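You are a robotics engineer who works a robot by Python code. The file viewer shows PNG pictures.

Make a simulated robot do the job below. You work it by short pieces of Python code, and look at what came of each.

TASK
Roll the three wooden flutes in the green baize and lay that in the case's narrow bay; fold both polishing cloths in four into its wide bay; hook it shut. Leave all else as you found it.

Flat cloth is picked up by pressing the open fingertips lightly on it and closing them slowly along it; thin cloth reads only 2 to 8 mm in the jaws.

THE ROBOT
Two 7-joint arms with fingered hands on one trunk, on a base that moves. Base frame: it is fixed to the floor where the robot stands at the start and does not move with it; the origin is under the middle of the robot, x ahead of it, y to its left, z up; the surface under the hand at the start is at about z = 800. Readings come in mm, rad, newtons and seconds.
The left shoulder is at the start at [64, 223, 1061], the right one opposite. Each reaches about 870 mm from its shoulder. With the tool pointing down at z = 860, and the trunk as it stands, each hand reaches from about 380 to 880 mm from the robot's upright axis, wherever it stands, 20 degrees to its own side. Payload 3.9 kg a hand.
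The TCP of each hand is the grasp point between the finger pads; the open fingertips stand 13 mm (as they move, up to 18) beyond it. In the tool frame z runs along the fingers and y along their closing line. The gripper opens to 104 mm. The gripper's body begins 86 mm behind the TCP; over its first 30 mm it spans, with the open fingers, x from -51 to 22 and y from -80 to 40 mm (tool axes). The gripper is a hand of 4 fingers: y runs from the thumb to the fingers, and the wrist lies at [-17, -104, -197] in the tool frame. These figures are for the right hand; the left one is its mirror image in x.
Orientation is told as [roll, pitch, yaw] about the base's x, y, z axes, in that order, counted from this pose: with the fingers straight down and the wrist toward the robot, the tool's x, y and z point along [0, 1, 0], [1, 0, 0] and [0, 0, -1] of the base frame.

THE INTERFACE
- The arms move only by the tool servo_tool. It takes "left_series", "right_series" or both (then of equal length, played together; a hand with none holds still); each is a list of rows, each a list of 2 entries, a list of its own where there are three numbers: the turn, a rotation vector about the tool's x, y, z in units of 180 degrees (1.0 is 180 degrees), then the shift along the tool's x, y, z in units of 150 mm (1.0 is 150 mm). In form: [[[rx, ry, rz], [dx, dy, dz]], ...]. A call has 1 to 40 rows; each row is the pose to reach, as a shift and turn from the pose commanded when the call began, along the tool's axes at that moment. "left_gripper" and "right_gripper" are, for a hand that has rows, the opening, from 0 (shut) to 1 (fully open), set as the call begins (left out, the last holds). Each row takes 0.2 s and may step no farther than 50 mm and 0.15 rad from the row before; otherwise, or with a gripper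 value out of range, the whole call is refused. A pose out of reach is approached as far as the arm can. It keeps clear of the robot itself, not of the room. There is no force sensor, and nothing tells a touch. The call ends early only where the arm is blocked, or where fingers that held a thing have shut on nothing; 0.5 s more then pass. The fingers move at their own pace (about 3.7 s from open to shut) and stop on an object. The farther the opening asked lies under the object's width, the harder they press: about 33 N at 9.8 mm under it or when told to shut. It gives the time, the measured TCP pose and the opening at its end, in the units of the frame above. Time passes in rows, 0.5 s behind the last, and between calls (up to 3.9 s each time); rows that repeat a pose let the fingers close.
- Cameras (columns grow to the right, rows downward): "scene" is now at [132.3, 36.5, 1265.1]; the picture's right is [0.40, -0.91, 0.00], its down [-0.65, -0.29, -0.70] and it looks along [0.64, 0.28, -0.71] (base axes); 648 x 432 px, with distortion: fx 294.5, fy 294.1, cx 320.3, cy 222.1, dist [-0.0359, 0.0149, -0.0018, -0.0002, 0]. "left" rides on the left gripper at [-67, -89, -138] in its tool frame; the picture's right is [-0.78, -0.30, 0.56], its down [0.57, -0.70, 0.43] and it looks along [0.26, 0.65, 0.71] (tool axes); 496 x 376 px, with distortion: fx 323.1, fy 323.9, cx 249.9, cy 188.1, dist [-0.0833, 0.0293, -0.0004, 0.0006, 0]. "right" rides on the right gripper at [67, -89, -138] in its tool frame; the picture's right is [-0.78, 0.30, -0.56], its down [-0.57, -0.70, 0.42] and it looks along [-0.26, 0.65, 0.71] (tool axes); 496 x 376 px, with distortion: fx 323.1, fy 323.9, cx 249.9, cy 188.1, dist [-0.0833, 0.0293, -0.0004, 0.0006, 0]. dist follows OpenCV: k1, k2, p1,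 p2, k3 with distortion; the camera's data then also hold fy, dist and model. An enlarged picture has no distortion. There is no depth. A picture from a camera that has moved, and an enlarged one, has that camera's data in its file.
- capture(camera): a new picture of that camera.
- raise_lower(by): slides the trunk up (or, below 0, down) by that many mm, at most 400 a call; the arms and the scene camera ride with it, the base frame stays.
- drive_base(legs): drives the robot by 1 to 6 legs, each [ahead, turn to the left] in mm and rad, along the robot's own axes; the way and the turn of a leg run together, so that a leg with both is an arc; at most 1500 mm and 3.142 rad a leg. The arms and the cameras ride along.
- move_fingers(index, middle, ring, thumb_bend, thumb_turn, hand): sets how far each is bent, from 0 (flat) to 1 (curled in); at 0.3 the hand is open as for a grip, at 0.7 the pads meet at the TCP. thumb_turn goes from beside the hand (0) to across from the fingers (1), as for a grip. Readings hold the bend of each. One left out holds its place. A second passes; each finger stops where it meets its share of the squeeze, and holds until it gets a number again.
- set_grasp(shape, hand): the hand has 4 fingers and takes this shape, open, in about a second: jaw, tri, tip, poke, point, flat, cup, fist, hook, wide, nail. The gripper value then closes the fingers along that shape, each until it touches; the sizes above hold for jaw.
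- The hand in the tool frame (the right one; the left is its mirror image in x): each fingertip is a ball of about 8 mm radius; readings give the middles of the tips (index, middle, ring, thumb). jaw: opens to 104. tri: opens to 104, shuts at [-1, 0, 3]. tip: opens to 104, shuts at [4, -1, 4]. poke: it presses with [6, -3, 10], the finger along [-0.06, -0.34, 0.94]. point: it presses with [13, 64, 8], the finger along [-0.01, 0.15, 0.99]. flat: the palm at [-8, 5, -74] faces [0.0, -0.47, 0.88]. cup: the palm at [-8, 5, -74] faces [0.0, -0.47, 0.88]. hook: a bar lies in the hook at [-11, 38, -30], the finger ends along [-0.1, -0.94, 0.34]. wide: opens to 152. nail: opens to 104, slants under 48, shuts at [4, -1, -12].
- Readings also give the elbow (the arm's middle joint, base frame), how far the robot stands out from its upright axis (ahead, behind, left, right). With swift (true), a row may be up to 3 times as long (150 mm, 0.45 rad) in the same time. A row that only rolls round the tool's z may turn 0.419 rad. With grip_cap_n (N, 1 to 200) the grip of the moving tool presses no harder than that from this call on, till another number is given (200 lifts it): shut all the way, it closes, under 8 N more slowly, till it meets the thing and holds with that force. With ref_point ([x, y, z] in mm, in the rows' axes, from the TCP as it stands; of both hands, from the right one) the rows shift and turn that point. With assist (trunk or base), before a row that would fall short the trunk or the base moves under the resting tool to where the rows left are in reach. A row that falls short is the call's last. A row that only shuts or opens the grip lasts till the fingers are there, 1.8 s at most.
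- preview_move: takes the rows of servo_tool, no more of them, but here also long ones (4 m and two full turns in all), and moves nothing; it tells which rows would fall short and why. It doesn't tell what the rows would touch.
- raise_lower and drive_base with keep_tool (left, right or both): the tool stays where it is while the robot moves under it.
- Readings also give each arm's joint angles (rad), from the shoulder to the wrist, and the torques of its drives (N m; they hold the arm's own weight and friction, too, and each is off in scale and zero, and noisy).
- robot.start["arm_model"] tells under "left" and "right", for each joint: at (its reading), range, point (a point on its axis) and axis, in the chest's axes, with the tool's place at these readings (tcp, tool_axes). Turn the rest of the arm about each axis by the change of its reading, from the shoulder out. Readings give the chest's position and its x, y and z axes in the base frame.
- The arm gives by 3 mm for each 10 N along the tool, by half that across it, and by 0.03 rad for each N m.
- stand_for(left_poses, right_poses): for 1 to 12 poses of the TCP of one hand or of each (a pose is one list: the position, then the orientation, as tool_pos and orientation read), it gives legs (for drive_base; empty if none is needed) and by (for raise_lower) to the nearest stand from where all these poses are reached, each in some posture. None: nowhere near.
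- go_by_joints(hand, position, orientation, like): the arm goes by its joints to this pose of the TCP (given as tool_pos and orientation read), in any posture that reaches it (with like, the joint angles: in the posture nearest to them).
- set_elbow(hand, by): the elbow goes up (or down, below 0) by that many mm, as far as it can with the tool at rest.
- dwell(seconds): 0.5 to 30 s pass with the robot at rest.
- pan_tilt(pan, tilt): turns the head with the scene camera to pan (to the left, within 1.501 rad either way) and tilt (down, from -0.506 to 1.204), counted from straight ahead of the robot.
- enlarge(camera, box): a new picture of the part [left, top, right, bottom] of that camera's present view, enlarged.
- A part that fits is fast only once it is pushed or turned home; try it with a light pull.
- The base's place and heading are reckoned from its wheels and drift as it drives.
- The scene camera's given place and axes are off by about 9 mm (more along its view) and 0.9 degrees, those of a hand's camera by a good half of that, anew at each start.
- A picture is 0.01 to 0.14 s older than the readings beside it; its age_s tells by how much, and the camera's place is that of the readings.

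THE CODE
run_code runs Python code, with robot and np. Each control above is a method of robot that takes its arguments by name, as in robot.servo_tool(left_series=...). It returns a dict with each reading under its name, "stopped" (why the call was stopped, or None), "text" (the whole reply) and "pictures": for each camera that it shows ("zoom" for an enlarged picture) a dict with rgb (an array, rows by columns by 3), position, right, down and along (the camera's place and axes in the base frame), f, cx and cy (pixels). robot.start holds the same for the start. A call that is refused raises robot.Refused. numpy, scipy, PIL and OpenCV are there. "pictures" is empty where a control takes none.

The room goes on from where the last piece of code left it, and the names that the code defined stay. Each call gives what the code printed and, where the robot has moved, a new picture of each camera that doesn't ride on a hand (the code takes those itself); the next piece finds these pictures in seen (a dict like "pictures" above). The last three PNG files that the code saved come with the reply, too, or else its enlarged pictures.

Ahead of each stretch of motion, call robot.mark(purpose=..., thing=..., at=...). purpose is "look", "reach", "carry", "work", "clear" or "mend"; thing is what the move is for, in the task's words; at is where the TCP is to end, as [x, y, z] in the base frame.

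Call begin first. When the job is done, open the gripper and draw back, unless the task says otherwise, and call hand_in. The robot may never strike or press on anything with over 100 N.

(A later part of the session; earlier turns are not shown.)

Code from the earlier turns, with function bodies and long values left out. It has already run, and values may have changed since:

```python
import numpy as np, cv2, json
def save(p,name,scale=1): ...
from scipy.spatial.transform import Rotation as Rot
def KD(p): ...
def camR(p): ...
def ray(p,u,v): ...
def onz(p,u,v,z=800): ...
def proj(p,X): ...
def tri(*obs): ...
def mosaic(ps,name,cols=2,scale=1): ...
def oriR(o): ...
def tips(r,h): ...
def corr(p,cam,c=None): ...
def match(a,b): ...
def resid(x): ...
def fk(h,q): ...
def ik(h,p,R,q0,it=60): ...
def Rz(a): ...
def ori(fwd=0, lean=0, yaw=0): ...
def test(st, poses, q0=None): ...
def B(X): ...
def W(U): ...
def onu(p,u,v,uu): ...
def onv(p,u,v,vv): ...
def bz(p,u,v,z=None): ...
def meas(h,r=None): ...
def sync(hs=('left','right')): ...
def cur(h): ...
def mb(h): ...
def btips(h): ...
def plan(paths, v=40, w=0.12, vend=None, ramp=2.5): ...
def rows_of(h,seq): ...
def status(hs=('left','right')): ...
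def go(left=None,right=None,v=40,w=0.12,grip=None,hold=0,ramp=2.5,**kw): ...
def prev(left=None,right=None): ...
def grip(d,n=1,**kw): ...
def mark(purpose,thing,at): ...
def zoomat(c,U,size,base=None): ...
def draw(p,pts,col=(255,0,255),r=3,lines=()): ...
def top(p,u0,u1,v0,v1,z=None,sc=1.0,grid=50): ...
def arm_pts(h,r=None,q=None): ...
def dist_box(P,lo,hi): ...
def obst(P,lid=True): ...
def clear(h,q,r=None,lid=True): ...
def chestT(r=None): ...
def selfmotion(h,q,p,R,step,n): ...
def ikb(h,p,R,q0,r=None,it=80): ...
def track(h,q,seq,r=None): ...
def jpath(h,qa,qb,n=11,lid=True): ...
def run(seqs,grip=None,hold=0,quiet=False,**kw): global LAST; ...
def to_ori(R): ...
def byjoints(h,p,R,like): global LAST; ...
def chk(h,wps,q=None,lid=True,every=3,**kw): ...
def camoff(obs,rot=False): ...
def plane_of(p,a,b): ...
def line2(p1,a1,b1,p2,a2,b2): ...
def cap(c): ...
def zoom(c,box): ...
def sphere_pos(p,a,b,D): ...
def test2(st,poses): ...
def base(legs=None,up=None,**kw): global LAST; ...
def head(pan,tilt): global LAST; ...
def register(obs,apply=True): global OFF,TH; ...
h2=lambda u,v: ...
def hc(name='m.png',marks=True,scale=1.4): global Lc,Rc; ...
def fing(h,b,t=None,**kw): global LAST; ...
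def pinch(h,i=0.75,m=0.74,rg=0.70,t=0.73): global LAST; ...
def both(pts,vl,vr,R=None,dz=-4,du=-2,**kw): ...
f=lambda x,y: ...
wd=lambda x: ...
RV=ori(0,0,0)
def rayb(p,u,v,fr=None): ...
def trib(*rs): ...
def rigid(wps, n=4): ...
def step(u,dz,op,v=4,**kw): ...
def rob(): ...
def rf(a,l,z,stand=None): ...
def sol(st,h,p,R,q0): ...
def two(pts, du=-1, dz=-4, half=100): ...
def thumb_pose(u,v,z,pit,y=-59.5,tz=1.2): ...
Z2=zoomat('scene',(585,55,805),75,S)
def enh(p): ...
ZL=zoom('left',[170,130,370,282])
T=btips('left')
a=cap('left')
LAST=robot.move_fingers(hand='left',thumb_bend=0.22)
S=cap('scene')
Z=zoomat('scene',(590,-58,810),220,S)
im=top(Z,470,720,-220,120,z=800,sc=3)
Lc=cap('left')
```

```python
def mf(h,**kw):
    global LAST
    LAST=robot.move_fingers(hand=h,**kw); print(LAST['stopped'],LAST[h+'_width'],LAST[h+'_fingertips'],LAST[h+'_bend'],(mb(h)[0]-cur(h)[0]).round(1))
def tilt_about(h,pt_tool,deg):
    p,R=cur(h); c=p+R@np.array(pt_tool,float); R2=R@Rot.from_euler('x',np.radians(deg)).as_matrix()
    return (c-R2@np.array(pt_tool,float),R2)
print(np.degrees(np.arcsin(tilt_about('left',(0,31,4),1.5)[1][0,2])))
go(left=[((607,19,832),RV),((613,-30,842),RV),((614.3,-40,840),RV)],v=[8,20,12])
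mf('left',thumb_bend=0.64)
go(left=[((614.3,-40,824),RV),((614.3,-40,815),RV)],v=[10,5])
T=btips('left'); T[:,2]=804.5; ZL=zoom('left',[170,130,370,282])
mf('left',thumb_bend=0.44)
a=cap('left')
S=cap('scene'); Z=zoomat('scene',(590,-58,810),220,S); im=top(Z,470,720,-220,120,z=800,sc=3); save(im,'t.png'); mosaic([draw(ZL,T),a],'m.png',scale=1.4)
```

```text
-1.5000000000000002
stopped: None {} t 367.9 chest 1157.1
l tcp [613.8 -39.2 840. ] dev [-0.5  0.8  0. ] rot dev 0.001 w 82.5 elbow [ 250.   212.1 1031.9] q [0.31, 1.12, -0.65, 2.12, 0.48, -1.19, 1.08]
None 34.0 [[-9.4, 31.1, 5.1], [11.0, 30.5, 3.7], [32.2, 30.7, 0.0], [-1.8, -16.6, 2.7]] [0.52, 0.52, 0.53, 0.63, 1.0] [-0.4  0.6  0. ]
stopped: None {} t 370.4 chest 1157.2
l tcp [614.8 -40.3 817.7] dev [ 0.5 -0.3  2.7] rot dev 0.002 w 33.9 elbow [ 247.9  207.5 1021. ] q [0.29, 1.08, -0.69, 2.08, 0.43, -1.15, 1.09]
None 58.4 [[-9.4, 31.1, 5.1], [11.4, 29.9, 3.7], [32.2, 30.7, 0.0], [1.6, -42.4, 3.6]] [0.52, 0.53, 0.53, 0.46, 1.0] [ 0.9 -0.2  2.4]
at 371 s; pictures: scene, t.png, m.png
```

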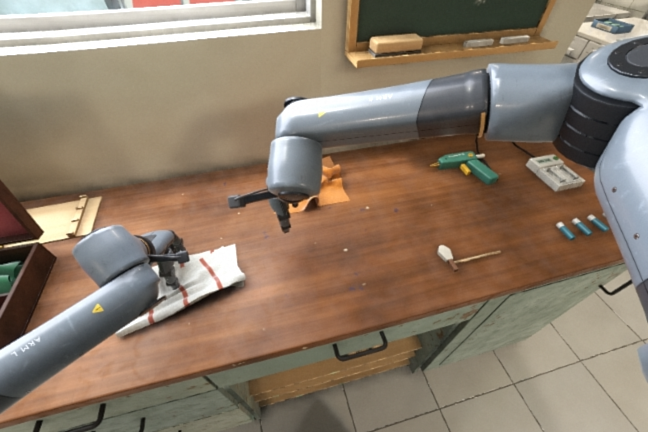

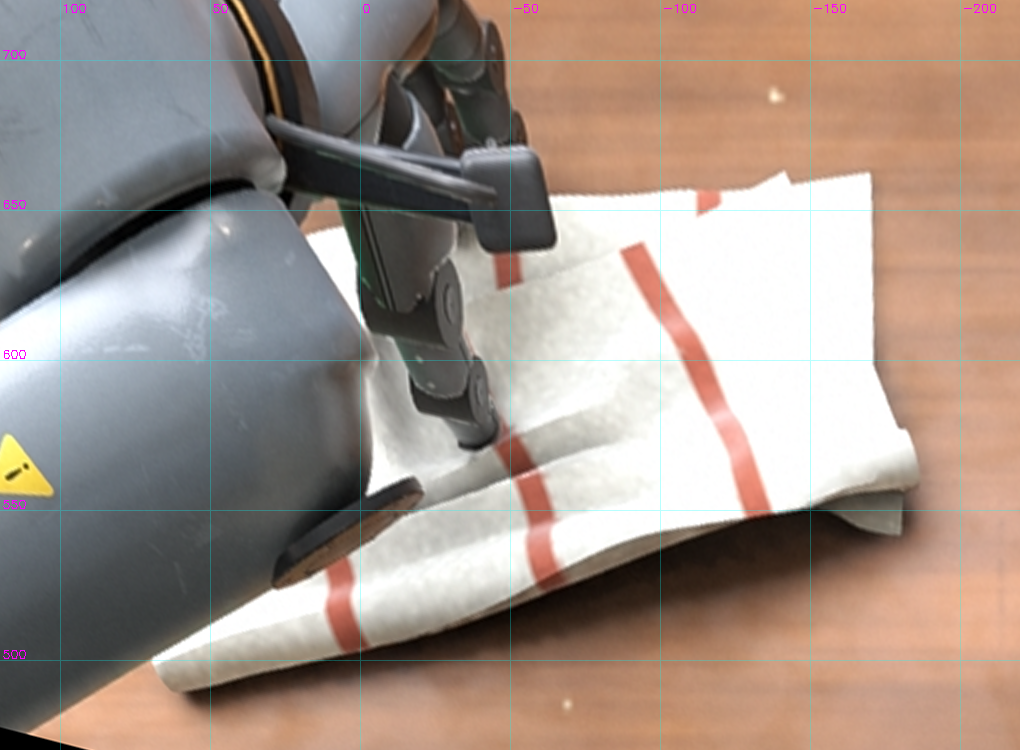

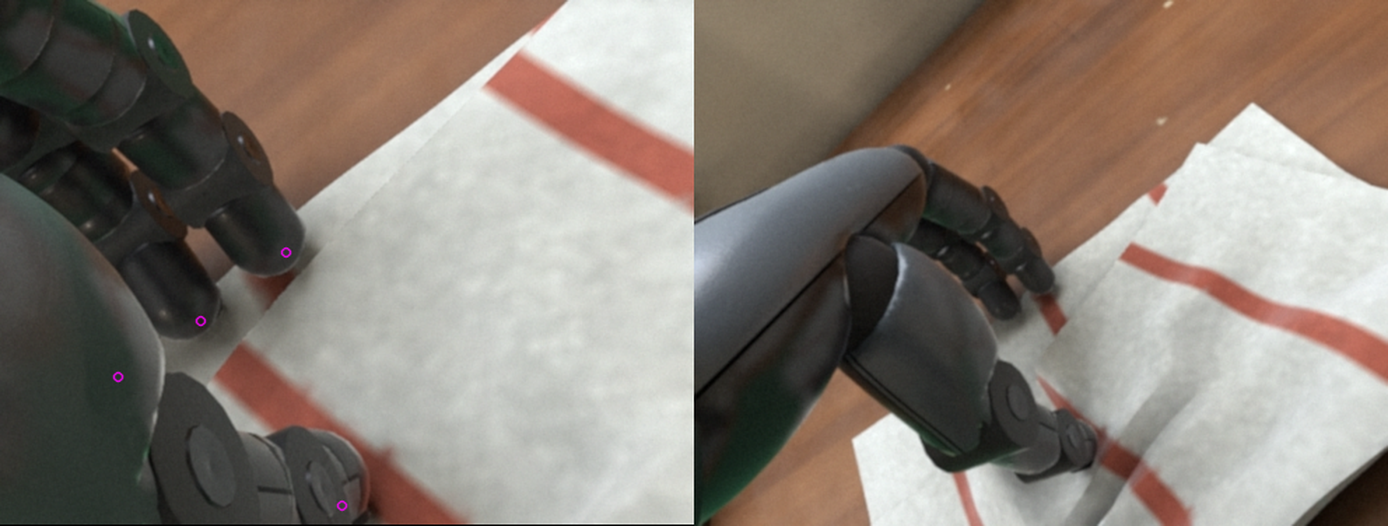

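```python
go(left=[tilt_about('left',(0,31,4),-1.6)],v=5)
mf('left',thumb_bend=0.26)
go(left=[((612,-38,835),ori(1)),((618,30,860),RV),((615,95,870),RV)],v=[8,25,25],grip={'left':52})
S=cap('scene'); Z=zoomat('scene',(590,-58,810),220,S); im=top(Z,450,720,-220,120,z=800,sc=3); save(im,'t.png'); hc()
```

```text
stopped: None {} t 372.0 chest 1156.6
l tcp [614.4 -40.5 817.7] dev [ 0.2 -0.5  3.6] rot dev 0.002 w 58.1 elbow [ 245.1  210.7 1022.9] q [0.28, 1.1, -0.7, 2.09, 0.39, -1.12, 1.12]
None 79.5 [[-9.4, 31.1, 5.1], [11.4, 29.9, 3.7], [32.2, 30.7, 0.0], [4.5, -62.7, 0.0]] [0.52, 0.53, 0.53, 0.37, 1.0] [-0.1  0.3  1.8]
stopped: None {} t 375.4 chest 1156.8
l tcp [615.2  94.9 869.9] dev [ 0.2 -0.1 -0.1] rot dev 0.007 w 51.2 elbow [ 194.5  258.4 1123. ] q [0.04, 1.48, -0.36, 2.09, 0.81, -0.87, 0.92]
at 375 s; pictures: scene, t.png, m.png
```

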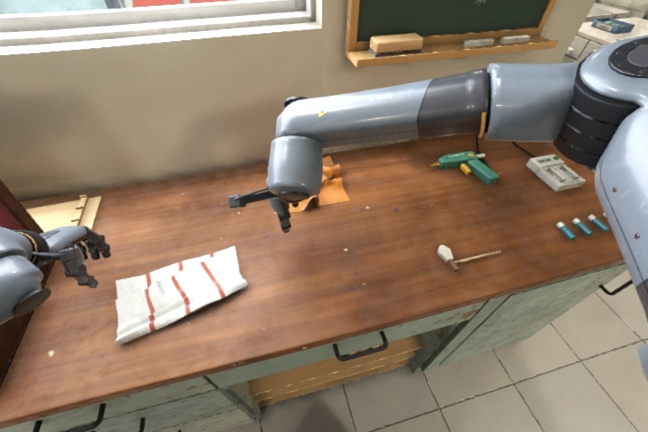

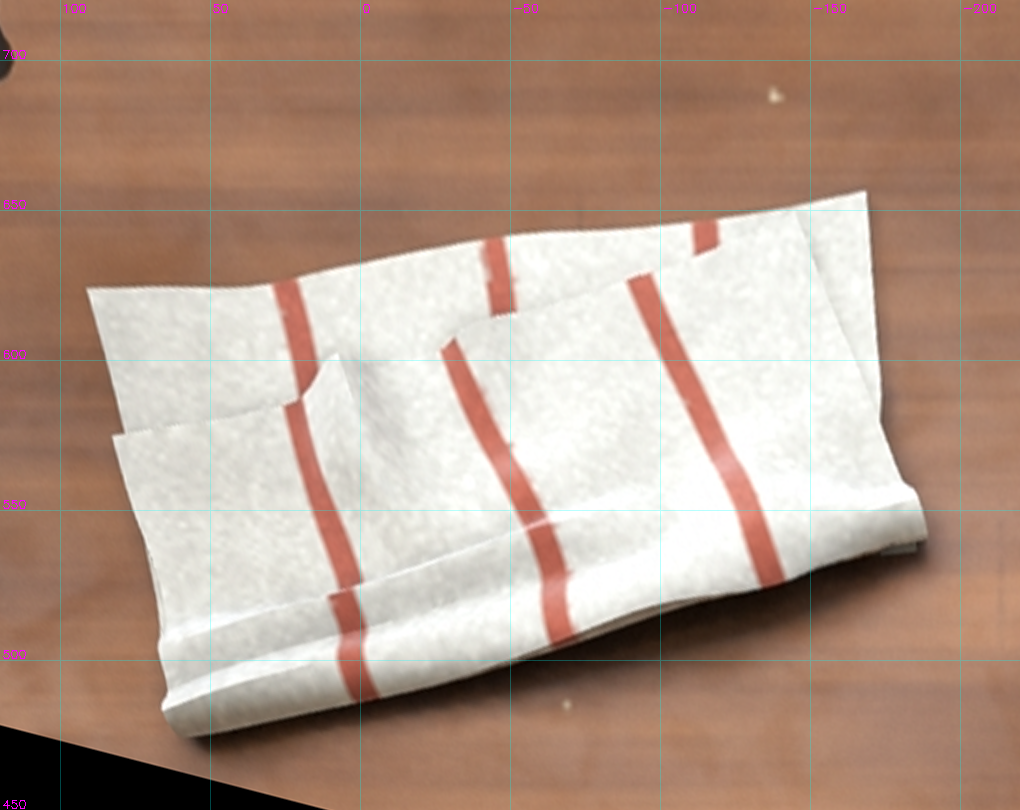

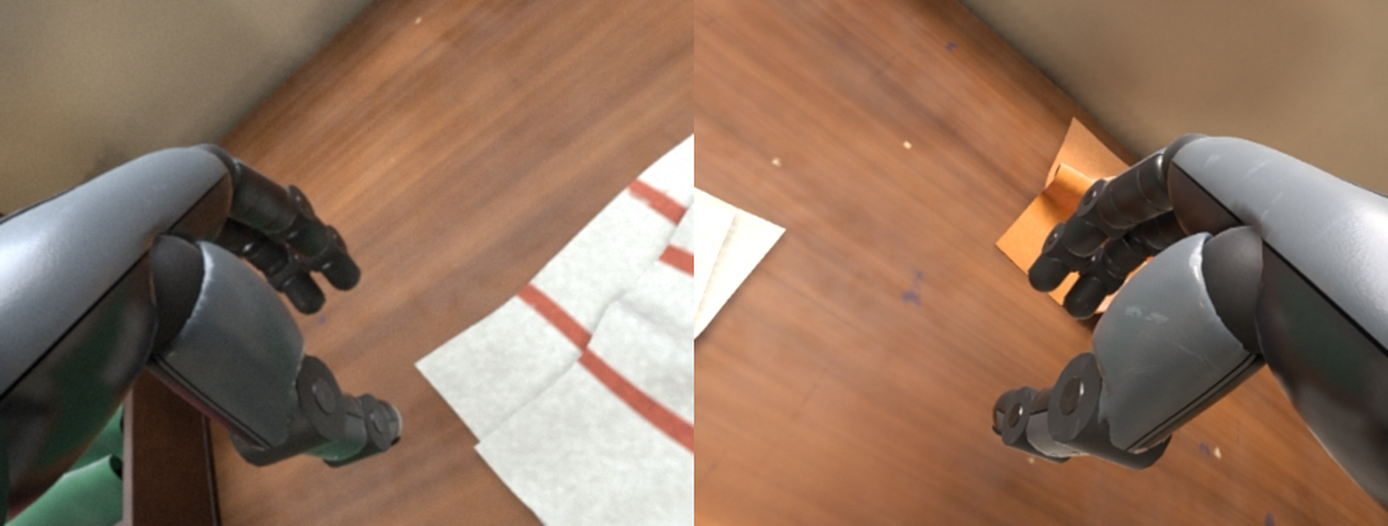

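```python
Rq=ori(0,0,-25)
mark('mend','white polishing cloth',(610,-157,813))
go(right=[((612,-185,865),ori(0,0,-18)),((610,-157.5,836),Rq)],v=[30,15])
mf('right',index=0.52,middle=0.2,ring=0.2,thumb_bend=0.65)
go(right=[((610,-157.5,819),Rq)],v=8)
T=btips('right'); print(T); T[:,2]=800.5
S=cap('scene'); Z=zoomat('scene',(620,-150,805),90,S); ZR=zoom('right',[126,130,326,282])
mosaic([Z,draw(ZR,T)],'z.png')
```

```text
stopped: None {} t 377.6 chest 1156.6
r tcp [ 610.7 -157.5  835.4] dev [ 0.7  0.  -0.6] rot dev 0.004 w 44.7 elbow [ 399.7 -422.9 1169. ] q [1.62, 0.17, -1.62, 1.14, -2.08, 1.34, -1.36]
None 32.5 [[9.9, 30.1, 3.3], [-10.9, 76.7, -0.1], [-36.3, 69.6, -4.7], [2.6, -16.0, 2.4]] [0.52, 0.2, 0.23, 0.49, 1.0] [ 0.4  0.  -0.4]
stopped: None {} t 379.9 chest 1156.6
r tcp [ 610.1 -156.7  818.3] dev [ 0.1  0.8 -0.7] rot dev 0.002 w 32.2 elbow [ 399.1 -418.5 1159. ] q [1.59, 0.14, -1.64, 1.11, -2.1, 1.32, -1.35]
[[ 641.5 -160.5  815. ]
 [ 675.5 -198.5  818.4]
 [ 661.  -219.8  823.5]
 [ 596.7 -147.6  815.9]]
at 380 s; pictures: scene, z.png
```

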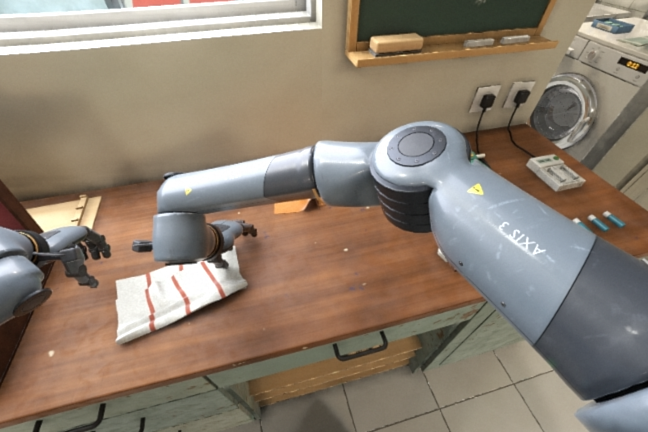

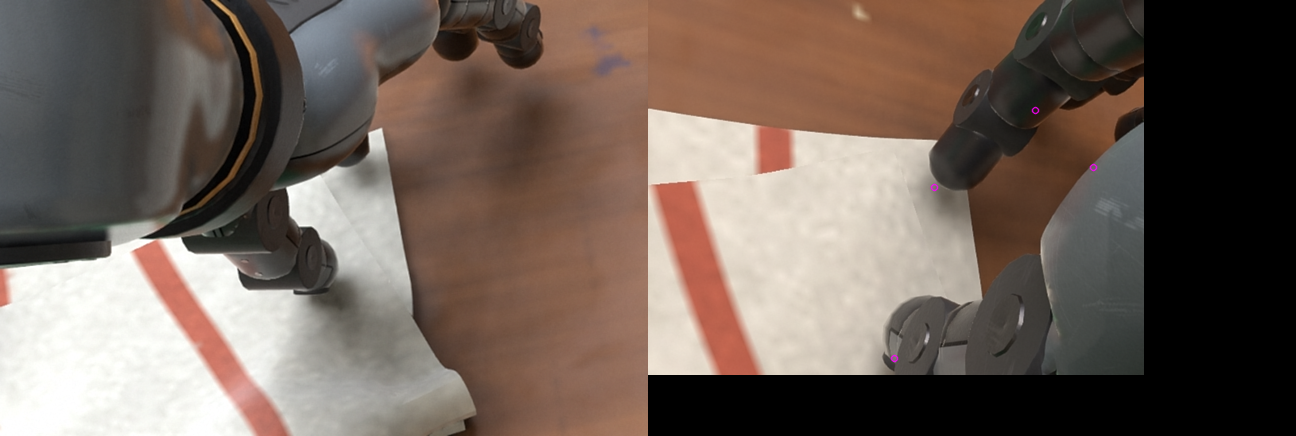

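```python
go(right=[((610,-157.5,810.5),Rq)],v=4)
mf('right',thumb_bend=0.38)
S=cap('scene'); Z=zoomat('scene',(620,-150,805),110,S); Rc=cap('right')
mosaic([Z,Rc],'z.png')
```

```text
stopped: None {} t 380.9 chest 1156.9
r tcp [ 610.  -157.   813.9] dev [-0.   0.5  3.4] rot dev 0.002 w 32.3 elbow [ 398.1 -418.1 1156.9] q [1.59, 0.14, -1.64, 1.1, -2.1, 1.31, -1.35]
None 65.7 [[9.9, 30.1, 3.3], [-10.2, 77.0, -0.1], [-35.6, 72.8, -5.1], [-2.4, -49.0, 2.8]] [0.52, 0.2, 0.2, 0.4, 1.0] [ 1.3 -0.6  2.6]
at 382 s; pictures: scene, z.png
```

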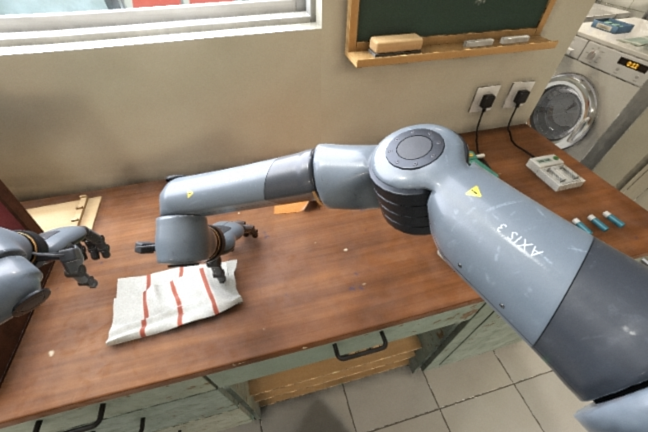

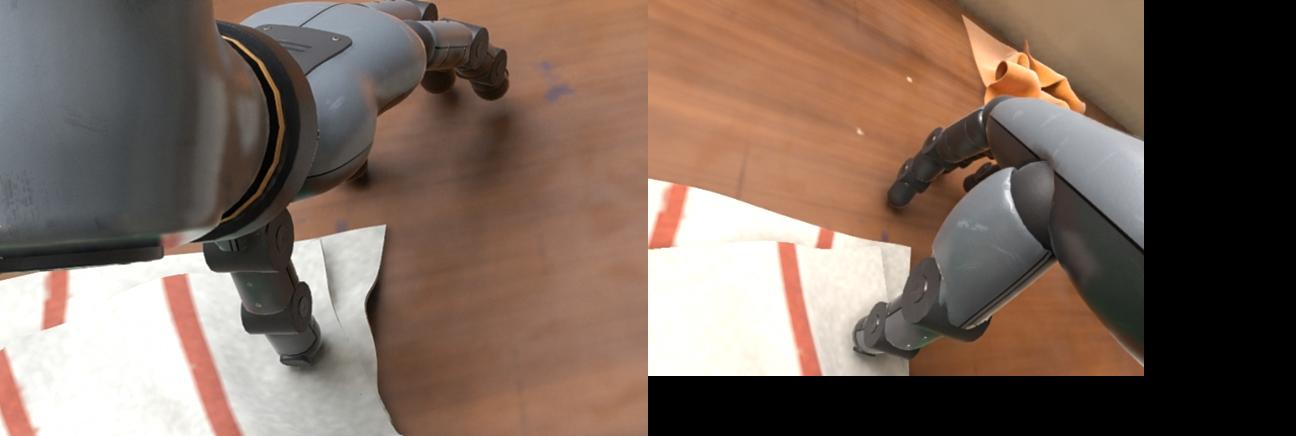

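```python
go(right=[((608,-158,826),Rq),((590,-165,850),ori(-2,0,-15))],v=[6,14])
mf('right',thumb_bend=0.64)
S=cap('scene'); Z=zoomat('scene',(570,-58,810),230,S); im=top(Z,440,700,-220,130,z=800,sc=3); Rc=cap('right'); im2=top(Rc,540,680,-220,-60,z=801,sc=4); save(im,'t.png'); save(im2,'t2.png')
```

```text
stopped: None {} t 383.8 chest 1156.8
r tcp [ 590.1 -164.6  850.2] dev [0.1 0.4 0.2] rot dev 0.001 w 66.4 elbow [ 402.9 -457.2 1187.1] q [1.64, 0.3, -1.61, 1.33, -2.06, 1.26, -1.46]
None 33.9 [[9.9, 30.1, 3.3], [-10.2, 77.0, -0.1], [-35.6, 72.8, -5.1], [1.9, -18.5, 3.5]] [0.52, 0.2, 0.2, 0.63, 1.0] [0.3 0.4 0.1]
at 385 s; pictures: scene, t.png, t2.png
```

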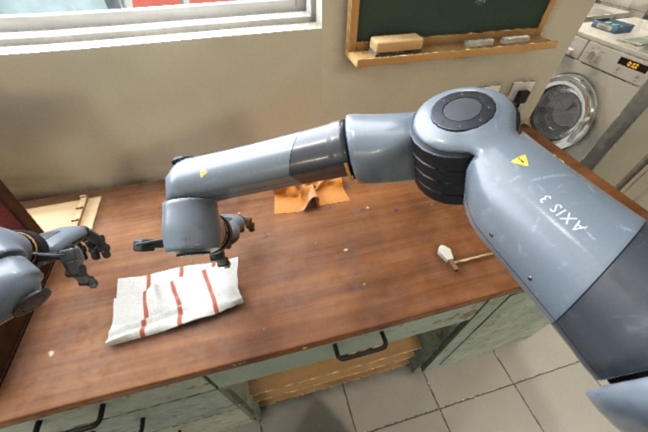

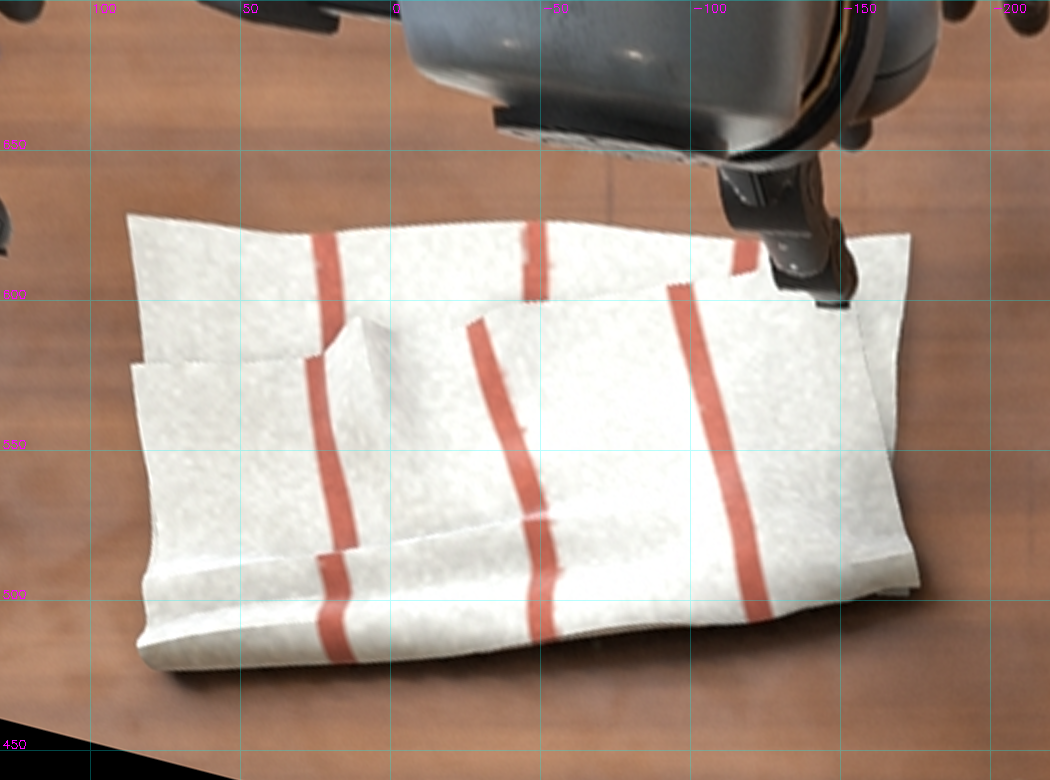

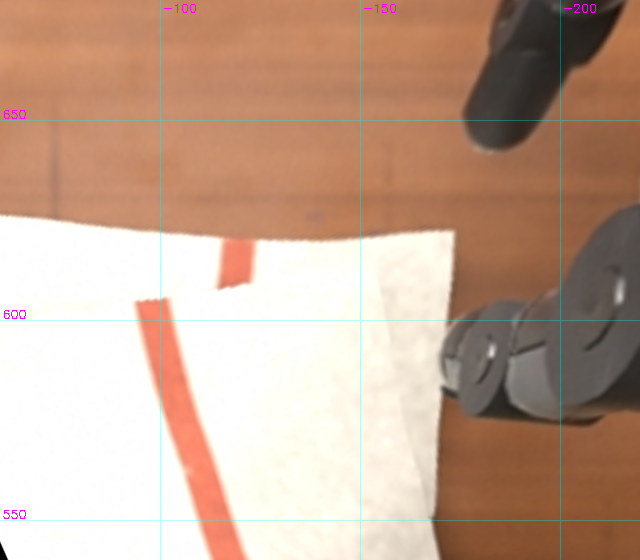

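```python
Rq=ori(-2.2,0,-25)
go(right=[((580.5,-160.5,826),Rq),((580.5,-160.5,811),Rq)],v=[12,5])
print(btips('right'))
mf('right',thumb_bend=0.40)
S=cap('scene'); Z=zoomat('scene',(590,-150,805),110,S); Rc=cap('right')
mosaic([Z,Rc],'z.png')
```

```text
stopped: None {} t 386.2 chest 1156.9
r tcp [ 581.1 -159.9  814.2] dev [0.6 0.6 3.2] rot dev 0.009 w 33.5 elbow [ 400.7 -430.9 1163.1] q [1.6, 0.19, -1.65, 1.23, -2.08, 1.33, -1.28]
[[ 612.8 -163.4  809.1]
 [ 646.5 -201.8  811.9]
 [ 632.1 -223.1  816.9]
 [ 567.3 -150.6  811.5]]
None 63.6 [[10.2, 30.3, 4.2], [-10.2, 77.0, -0.1], [-35.6, 72.8, -5.1], [-2.1, -48.0, 3.2]] [0.53, 0.2, 0.2, 0.42, 1.0] [0.7 0.5 3.1]
at 387 s; pictures: scene, z.png
```

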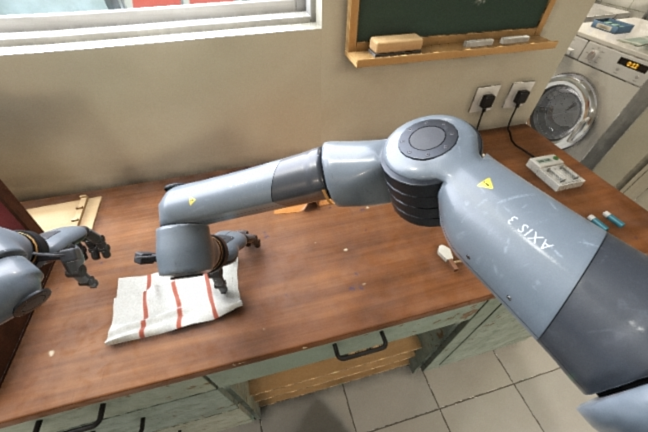

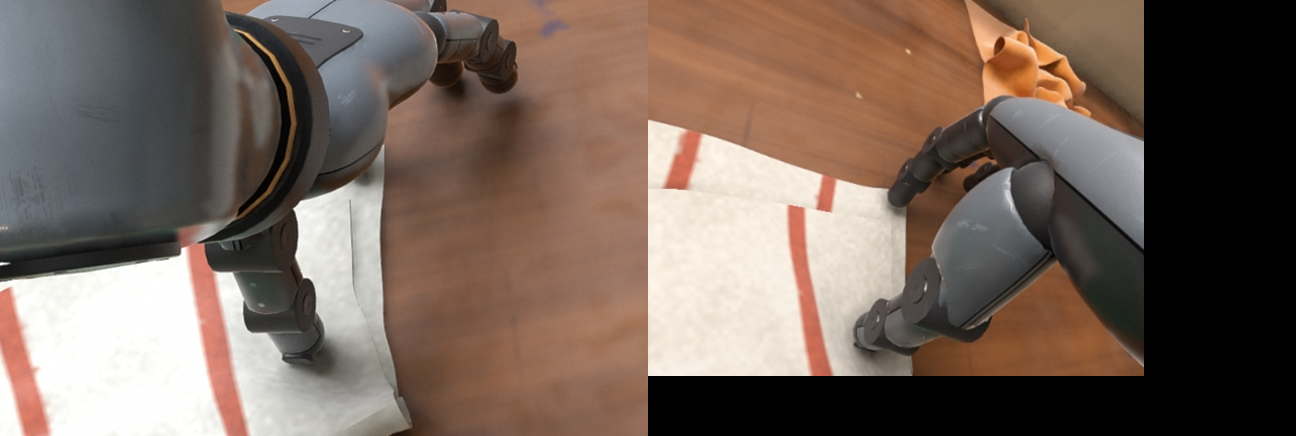

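```python
Rl=ori(-5)
pr=tilt_about('right',(10,30,4),2.0); pr=(pr[0]+np.array([0,0,0.3]),pr[1])
mark('mend','white polishing cloth',(535,115,820))
go(left=[((560,70,850),ori(-3)),((535,48,832),Rl),((535,48,819.6),Rl)],right=[pr,pr,pr],v=[25,15,5])
print(btips('left'),btips('right'))
go(left=[((533,80,819.6),Rl),((530,112,819.0),Rl)],v=7)
S=cap('scene'); Z=zoomat('scene',(570,-40,810),240,S); im=top(Z,440,700,-220,160,z=800,sc=3); save(im,'t.png'); hc()
```

```text
stopped: None {} t 389.3 chest 1156.9
l tcp [534.7  47.6 821.2] dev [-0.3 -0.4  1.6] rot dev 0.004 w 51.0 elbow [ 169.9  260.2 1110.1] q [-0.13, 1.45, -0.39, 2.28, 0.62, -0.95, 1.09]
r tcp [ 580.7 -160.4  815. ] dev [0.1 0.2 2.7] rot dev 0.011 w 63.8 elbow [ 400.8 -434.2 1162.1] q [1.59, 0.2, -1.63, 1.22, -2.06, 1.32, -1.31]
[[567.6  37.6 814.6]
 [568.1  58.3 814.2]
 [568.3  80.2 818.7]
 [500.2  47.4 821.7]] [[ 612.8 -164.4  809.1]
 [ 646.  -202.3  810.2]
 [ 631.7 -223.6  815.4]
 [ 536.3 -141.9  814.8]]
stopped: None {} t 391.8 chest 1156.8
l tcp [530.1 111.4 821. ] dev [ 0.1 -0.6  2. ] rot dev 0.006 w 51.9 elbow [ 151.4  266.  1164.9] q [-0.41, 1.63, -0.17, 2.21, 0.73, -0.7, 1.05]
at 392 s; pictures: scene, t.png, m.png
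```

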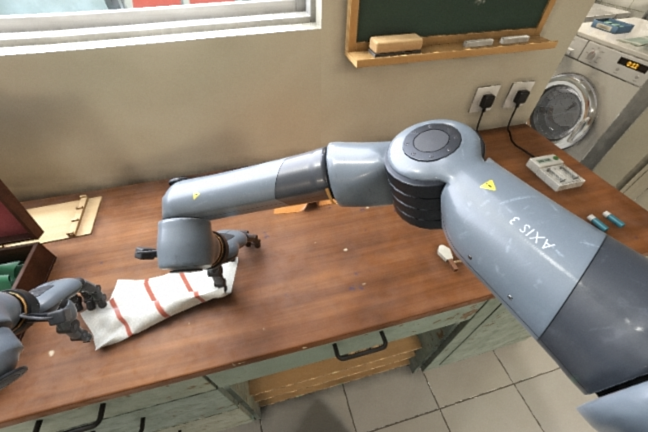

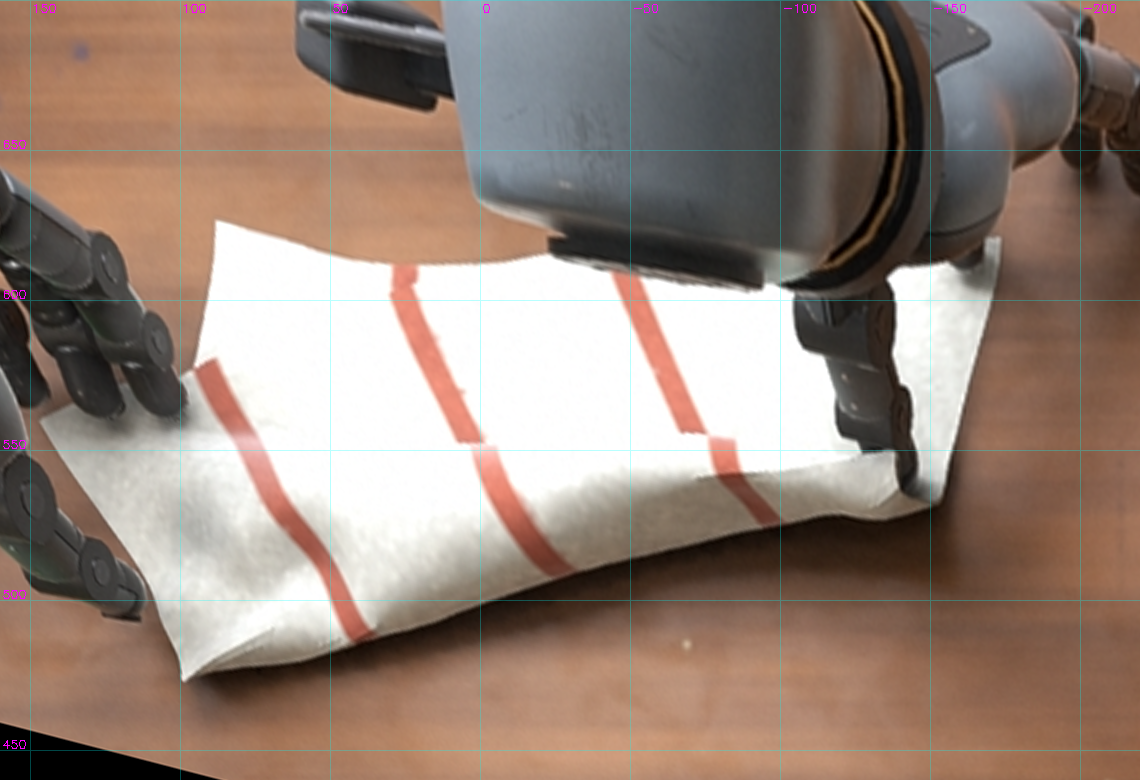

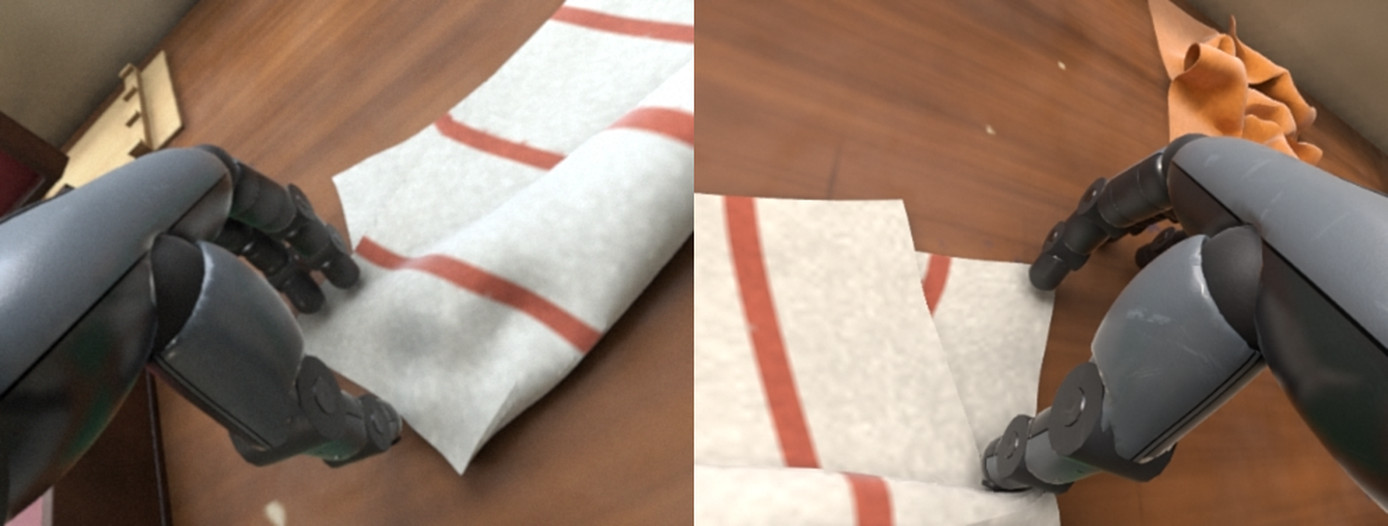

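```python
go(left=[((534,110,836),Rl),((570,80,846),ori(-2)),((581,72,842),RV)],v=[8,18,12],grip={'left':46})
mf('left',thumb_bend=0.64)
go(left=[((581,72,825),RV),((581,72,815),RV)],v=[10,5])
mf('left',thumb_bend=0.42)
Lc=cap('left'); Rc=cap('right')
im=top(Lc,520,660,0,140,z=805,sc=4); im2=top(Rc,520,660,-200,-60,z=801,sc=4); mosaic([im,im2],'t.png')
```

```text
stopped: None {} t 393.8 chest 1156.8
l tcp [579.9  72.2 842.1] dev [-1.1  0.2  0.1] rot dev 0.005 w 46.3 elbow [ 180.2  259.5 1115.9] q [-0.06, 1.47, -0.38, 2.18, 0.65, -0.87, 1.05]
None 33.0 [[-10.5, 30.5, 2.9], [10.8, 30.2, 3.8], [32.0, 31.5, 0.2], [-2.0, -17.2, 2.8]] [0.53, 0.52, 0.53, 0.63, 1.0] [-1.2  0.4  0.3]
stopped: None {} t 396.3 chest 1156.9
l tcp [580.7  71.8 818.1] dev [-0.3 -0.2  3.1] rot dev 0.005 w 33.0 elbow [ 179.8  256.5 1095.1] q [-0.05, 1.4, -0.44, 2.14, 0.58, -0.86, 1.04]
None 60.8 [[-10.5, 30.5, 2.9], [10.8, 30.2, 3.8], [32.0, 31.5, 0.2], [1.3, -45.2, 3.0]] [0.53, 0.53, 0.53, 0.43, 1.0] [-0.  -0.2  2.5]
at 397 s; pictures: scene, t.png
```

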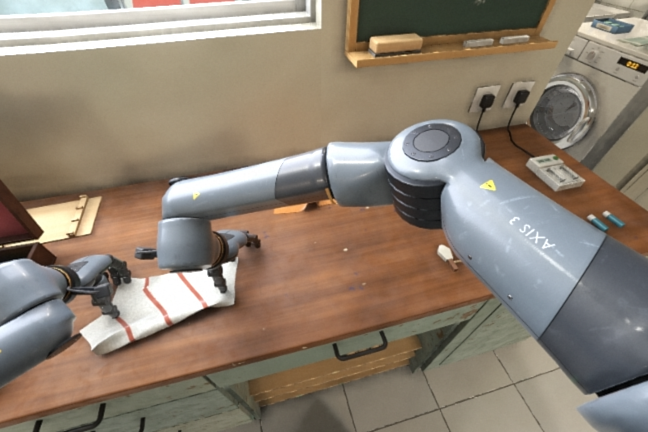

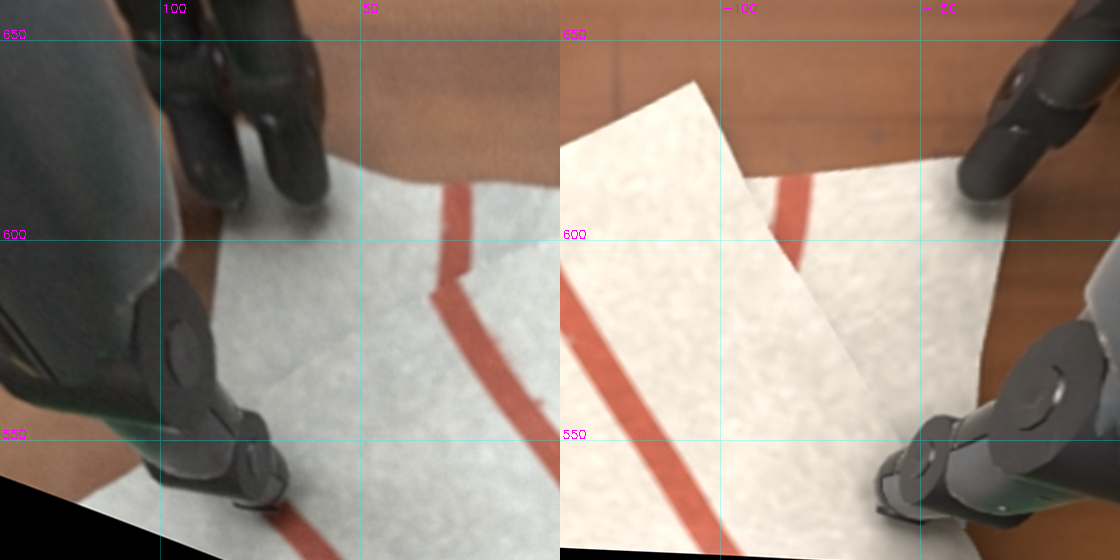

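```python
mark('reach','white polishing cloth',(594.5,77,817))
Rr_=ori(0,0,-3)
go(left=[((583,73,830),RV),((594.5,77,836),RV)],right=[((582,-160,828),ori(-3,0,-22)),((588,-154,832),Rr_)],v=[6,6],w=0.07,grip={'left':42,'right':42})
go(left=[((594.5,77,821),RV)],right=[((588,-154,817),Rr_)],v=6)
Lc=cap('left'); Rc=cap('right'); TL=btips('left'); TR=btips('right'); print(TL,TR); TL[:,2]=804.5; TR[:,2]=800.5
ZL=zoom('left',[150,150,330,320]); ZR=zoom('right',[166,150,346,320]); mosaic([draw(ZL,TL),draw(ZR,TR)],'z.png',scale=1.4)
```

```text
stopped: None {} t 399.6 chest 1156.6
l tcp [594.   77.3 835.7] dev [-0.5  0.3 -0.3] rot dev 0.003 w 42.4 elbow [ 186.6  257.1 1104. ] q [-0.01, 1.43, -0.42, 2.13, 0.65, -0.87, 1.01]
r tcp [ 587.7 -153.8  831.2] dev [-0.3  0.2 -0.8] rot dev 0.004 w 42.8 elbow [ 402.9 -462.7 1180.1] q [1.62, 0.31, -1.64, 1.38, -2.14, 1.13, -1.56]
stopped: None {} t 400.9 chest 1156.6
l tcp [594.6  77.9 820.7] dev [ 0.1  0.9 -0.3] rot dev 0.003 w 42.6 elbow [ 186.8  255.  1092.1] q [-0.0, 1.39, -0.45, 2.1, 0.61, -0.86, 1.0]
r tcp [ 587.6 -153.4  816.7] dev [-0.4  0.6 -0.3] rot dev 0.002 w 42.8 elbow [ 402.4 -458.2 1172. ] q [1.6, 0.29, -1.66, 1.35, -2.16, 1.12, -1.55]
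[[623.8  69.2 817. ]
 [623.1  88.4 816.6]
 [623.2 109.7 820.4]
 [564.2  77.6 817.4]] [[ 617.3 -146.6  813.3]
 [ 615.1 -165.5  812.7]
 [ 614.8 -187.   816.6]
 [ 557.7 -151.7  813.6]]
at 401 s; pictures: scene, z.png
```

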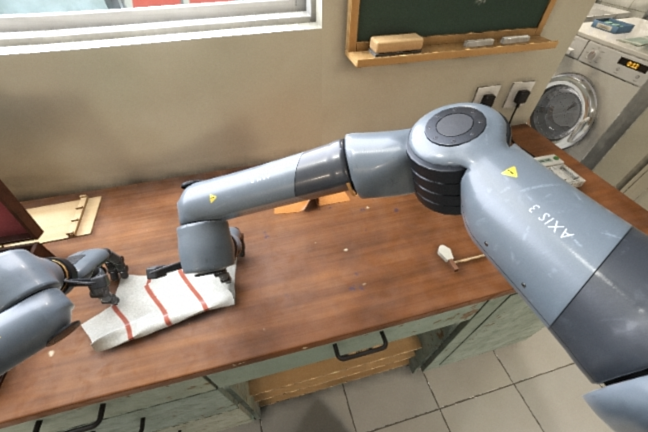

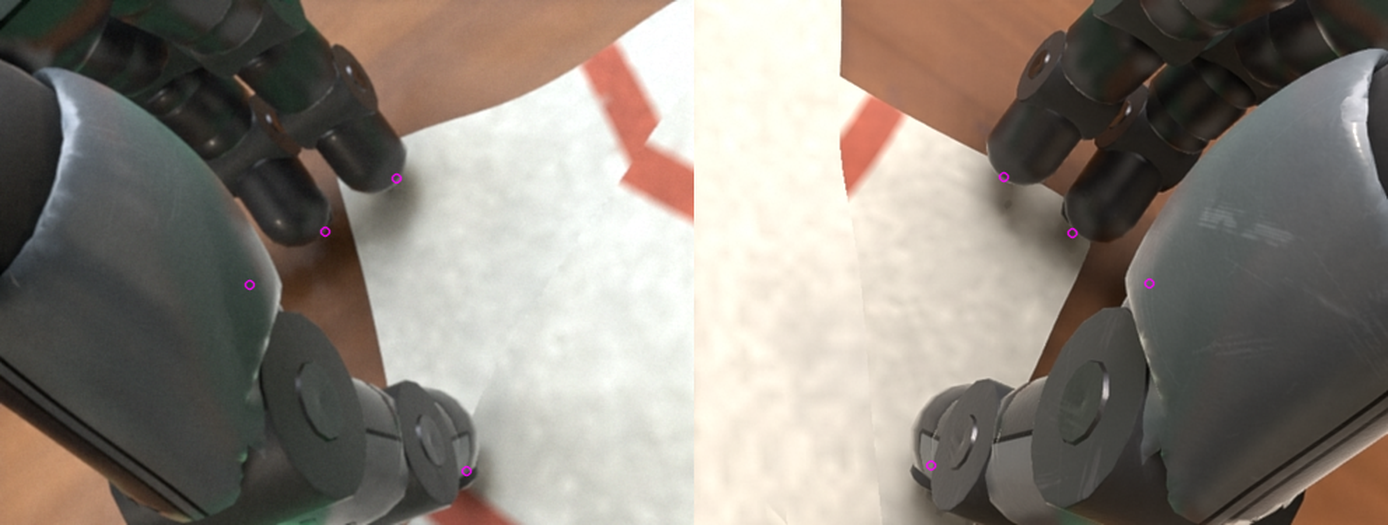

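```python
go(left=[((603.5,77,820),RV),((603.5,77,814.6),RV)],right=[((588,-154,816),Rr_),((588,-154,810.6),Rr_)],v=4)
mark('work','white polishing cloth',(603.5,77,817))
fing('left',0.63); fing('right',0.63)
ZL=zoom('left',[150,150,330,320]); ZR=zoom('right',[166,150,346,320]); mosaic([ZL,ZR],'z.png',scale=1.4)
```

```text
stopped: None {} t 402.5 chest 1156.9
l tcp [603.8  77.5 818. ] dev [0.3 0.5 3.4] rot dev 0.008 w 41.9 elbow [ 194.   251.1 1084.2] q [0.04, 1.36, -0.47, 2.06, 0.61, -0.86, 0.98]
r tcp [ 587.7 -153.5  813.2] dev [-0.3  0.5  2.6] rot dev 0.003 w 43.0 elbow [ 402.5 -458.  1169.1] q [1.59, 0.28, -1.66, 1.34, -2.17, 1.11, -1.54]
None 21.4 [[-7.6, 16.2, 3.6], [10.6, 17.5, 4.0], [30.6, 17.9, 0.4], [-2.1, -18.9, 3.2]] [0.63, 0.63, 0.63, 0.62, 1.0] [0.4 0.  3.5]
None 23.1 [[8.7, 17.1, 4.8], [-11.2, 17.5, 4.2], [-30.8, 17.7, 0.5], [1.2, -19.9, 4.2]] [0.62, 0.62, 0.63, 0.63, 1.0] [-0.2  0.5  3.6]
at 404 s; pictures: scene, z.png
```

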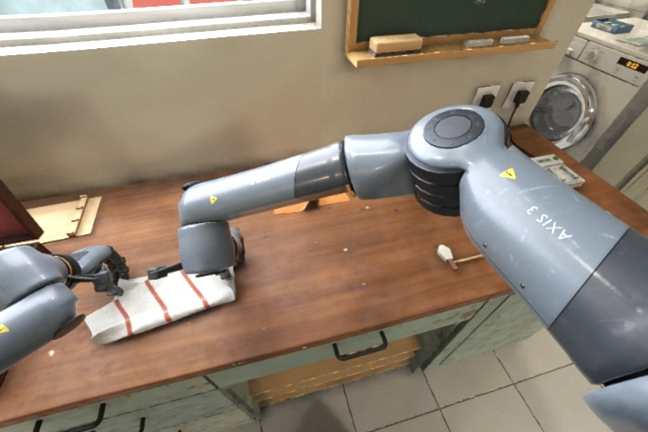

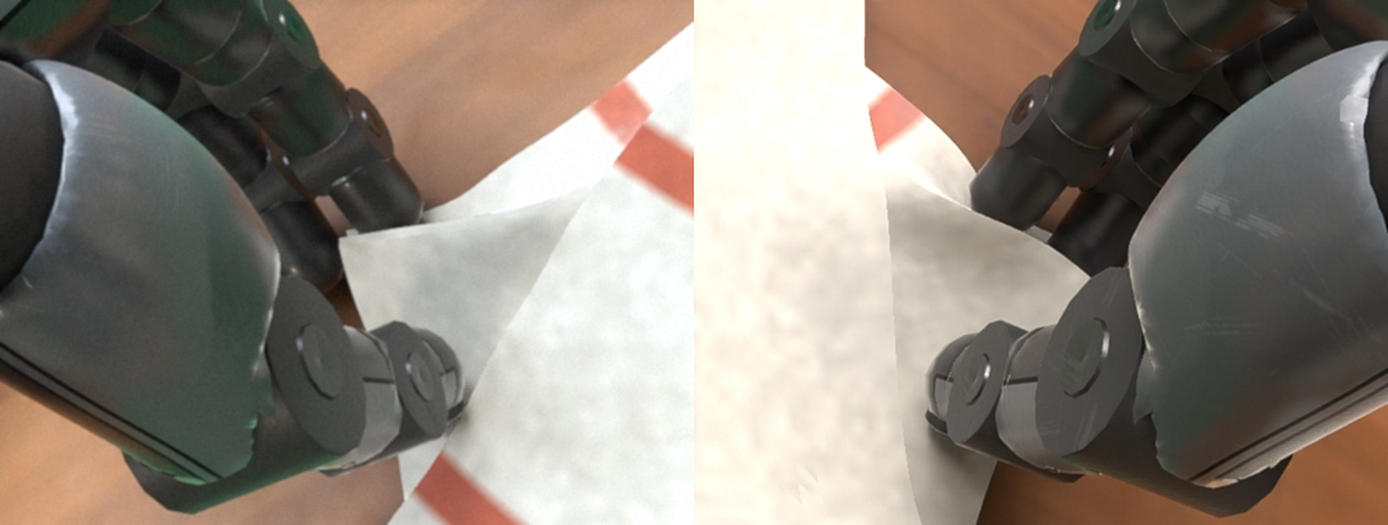

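```python
pinch('left'); pinch('right')
go(left=[((603,75,850),RV)],right=[((592,-150,846),Rr_)],v=9)
S=cap('scene'); Z=zoomat('scene',(570,-40,820),240,S); save(Z,'z.png',1.5); hc()
```

```text
None 2.2 [[-7.3, 6.4, 0.8], [11.1, -0.2, -3.2], [30.7, 9.8, -0.7], [-5.1, -10.3, 2.6]] [0.72, 0.74, 0.7, 0.68, 1.0] [0.  0.1 3.1]
None 0.0 [[6.8, 4.2, -0.4], [-11.1, 1.7, -1.7], [-29.7, 7.6, 0.4], [1.5, -9.9, 2.8]] [0.72, 0.74, 0.7, 0.7, 1.0] [-0.4  0.4  3.2]
stopped: None {} t 407.6 chest 1156.8
l tcp [603.2  75.2 850.3] dev [0.2 0.2 0.3] rot dev 0.004 w 2.0 elbow [ 194.8  256.3 1110.2] q [0.04, 1.44, -0.43, 2.13, 0.7, -0.89, 1.0]
r tcp [ 592.1 -150.3  846.3] dev [ 0.1 -0.3  0.3] rot dev 0.002 w 0.0 elbow [ 402.3 -461.4 1187.1] q [1.64, 0.31, -1.63, 1.37, -2.12, 1.14, -1.58]
at 408 s; pictures: scene, z.png, m.png
```

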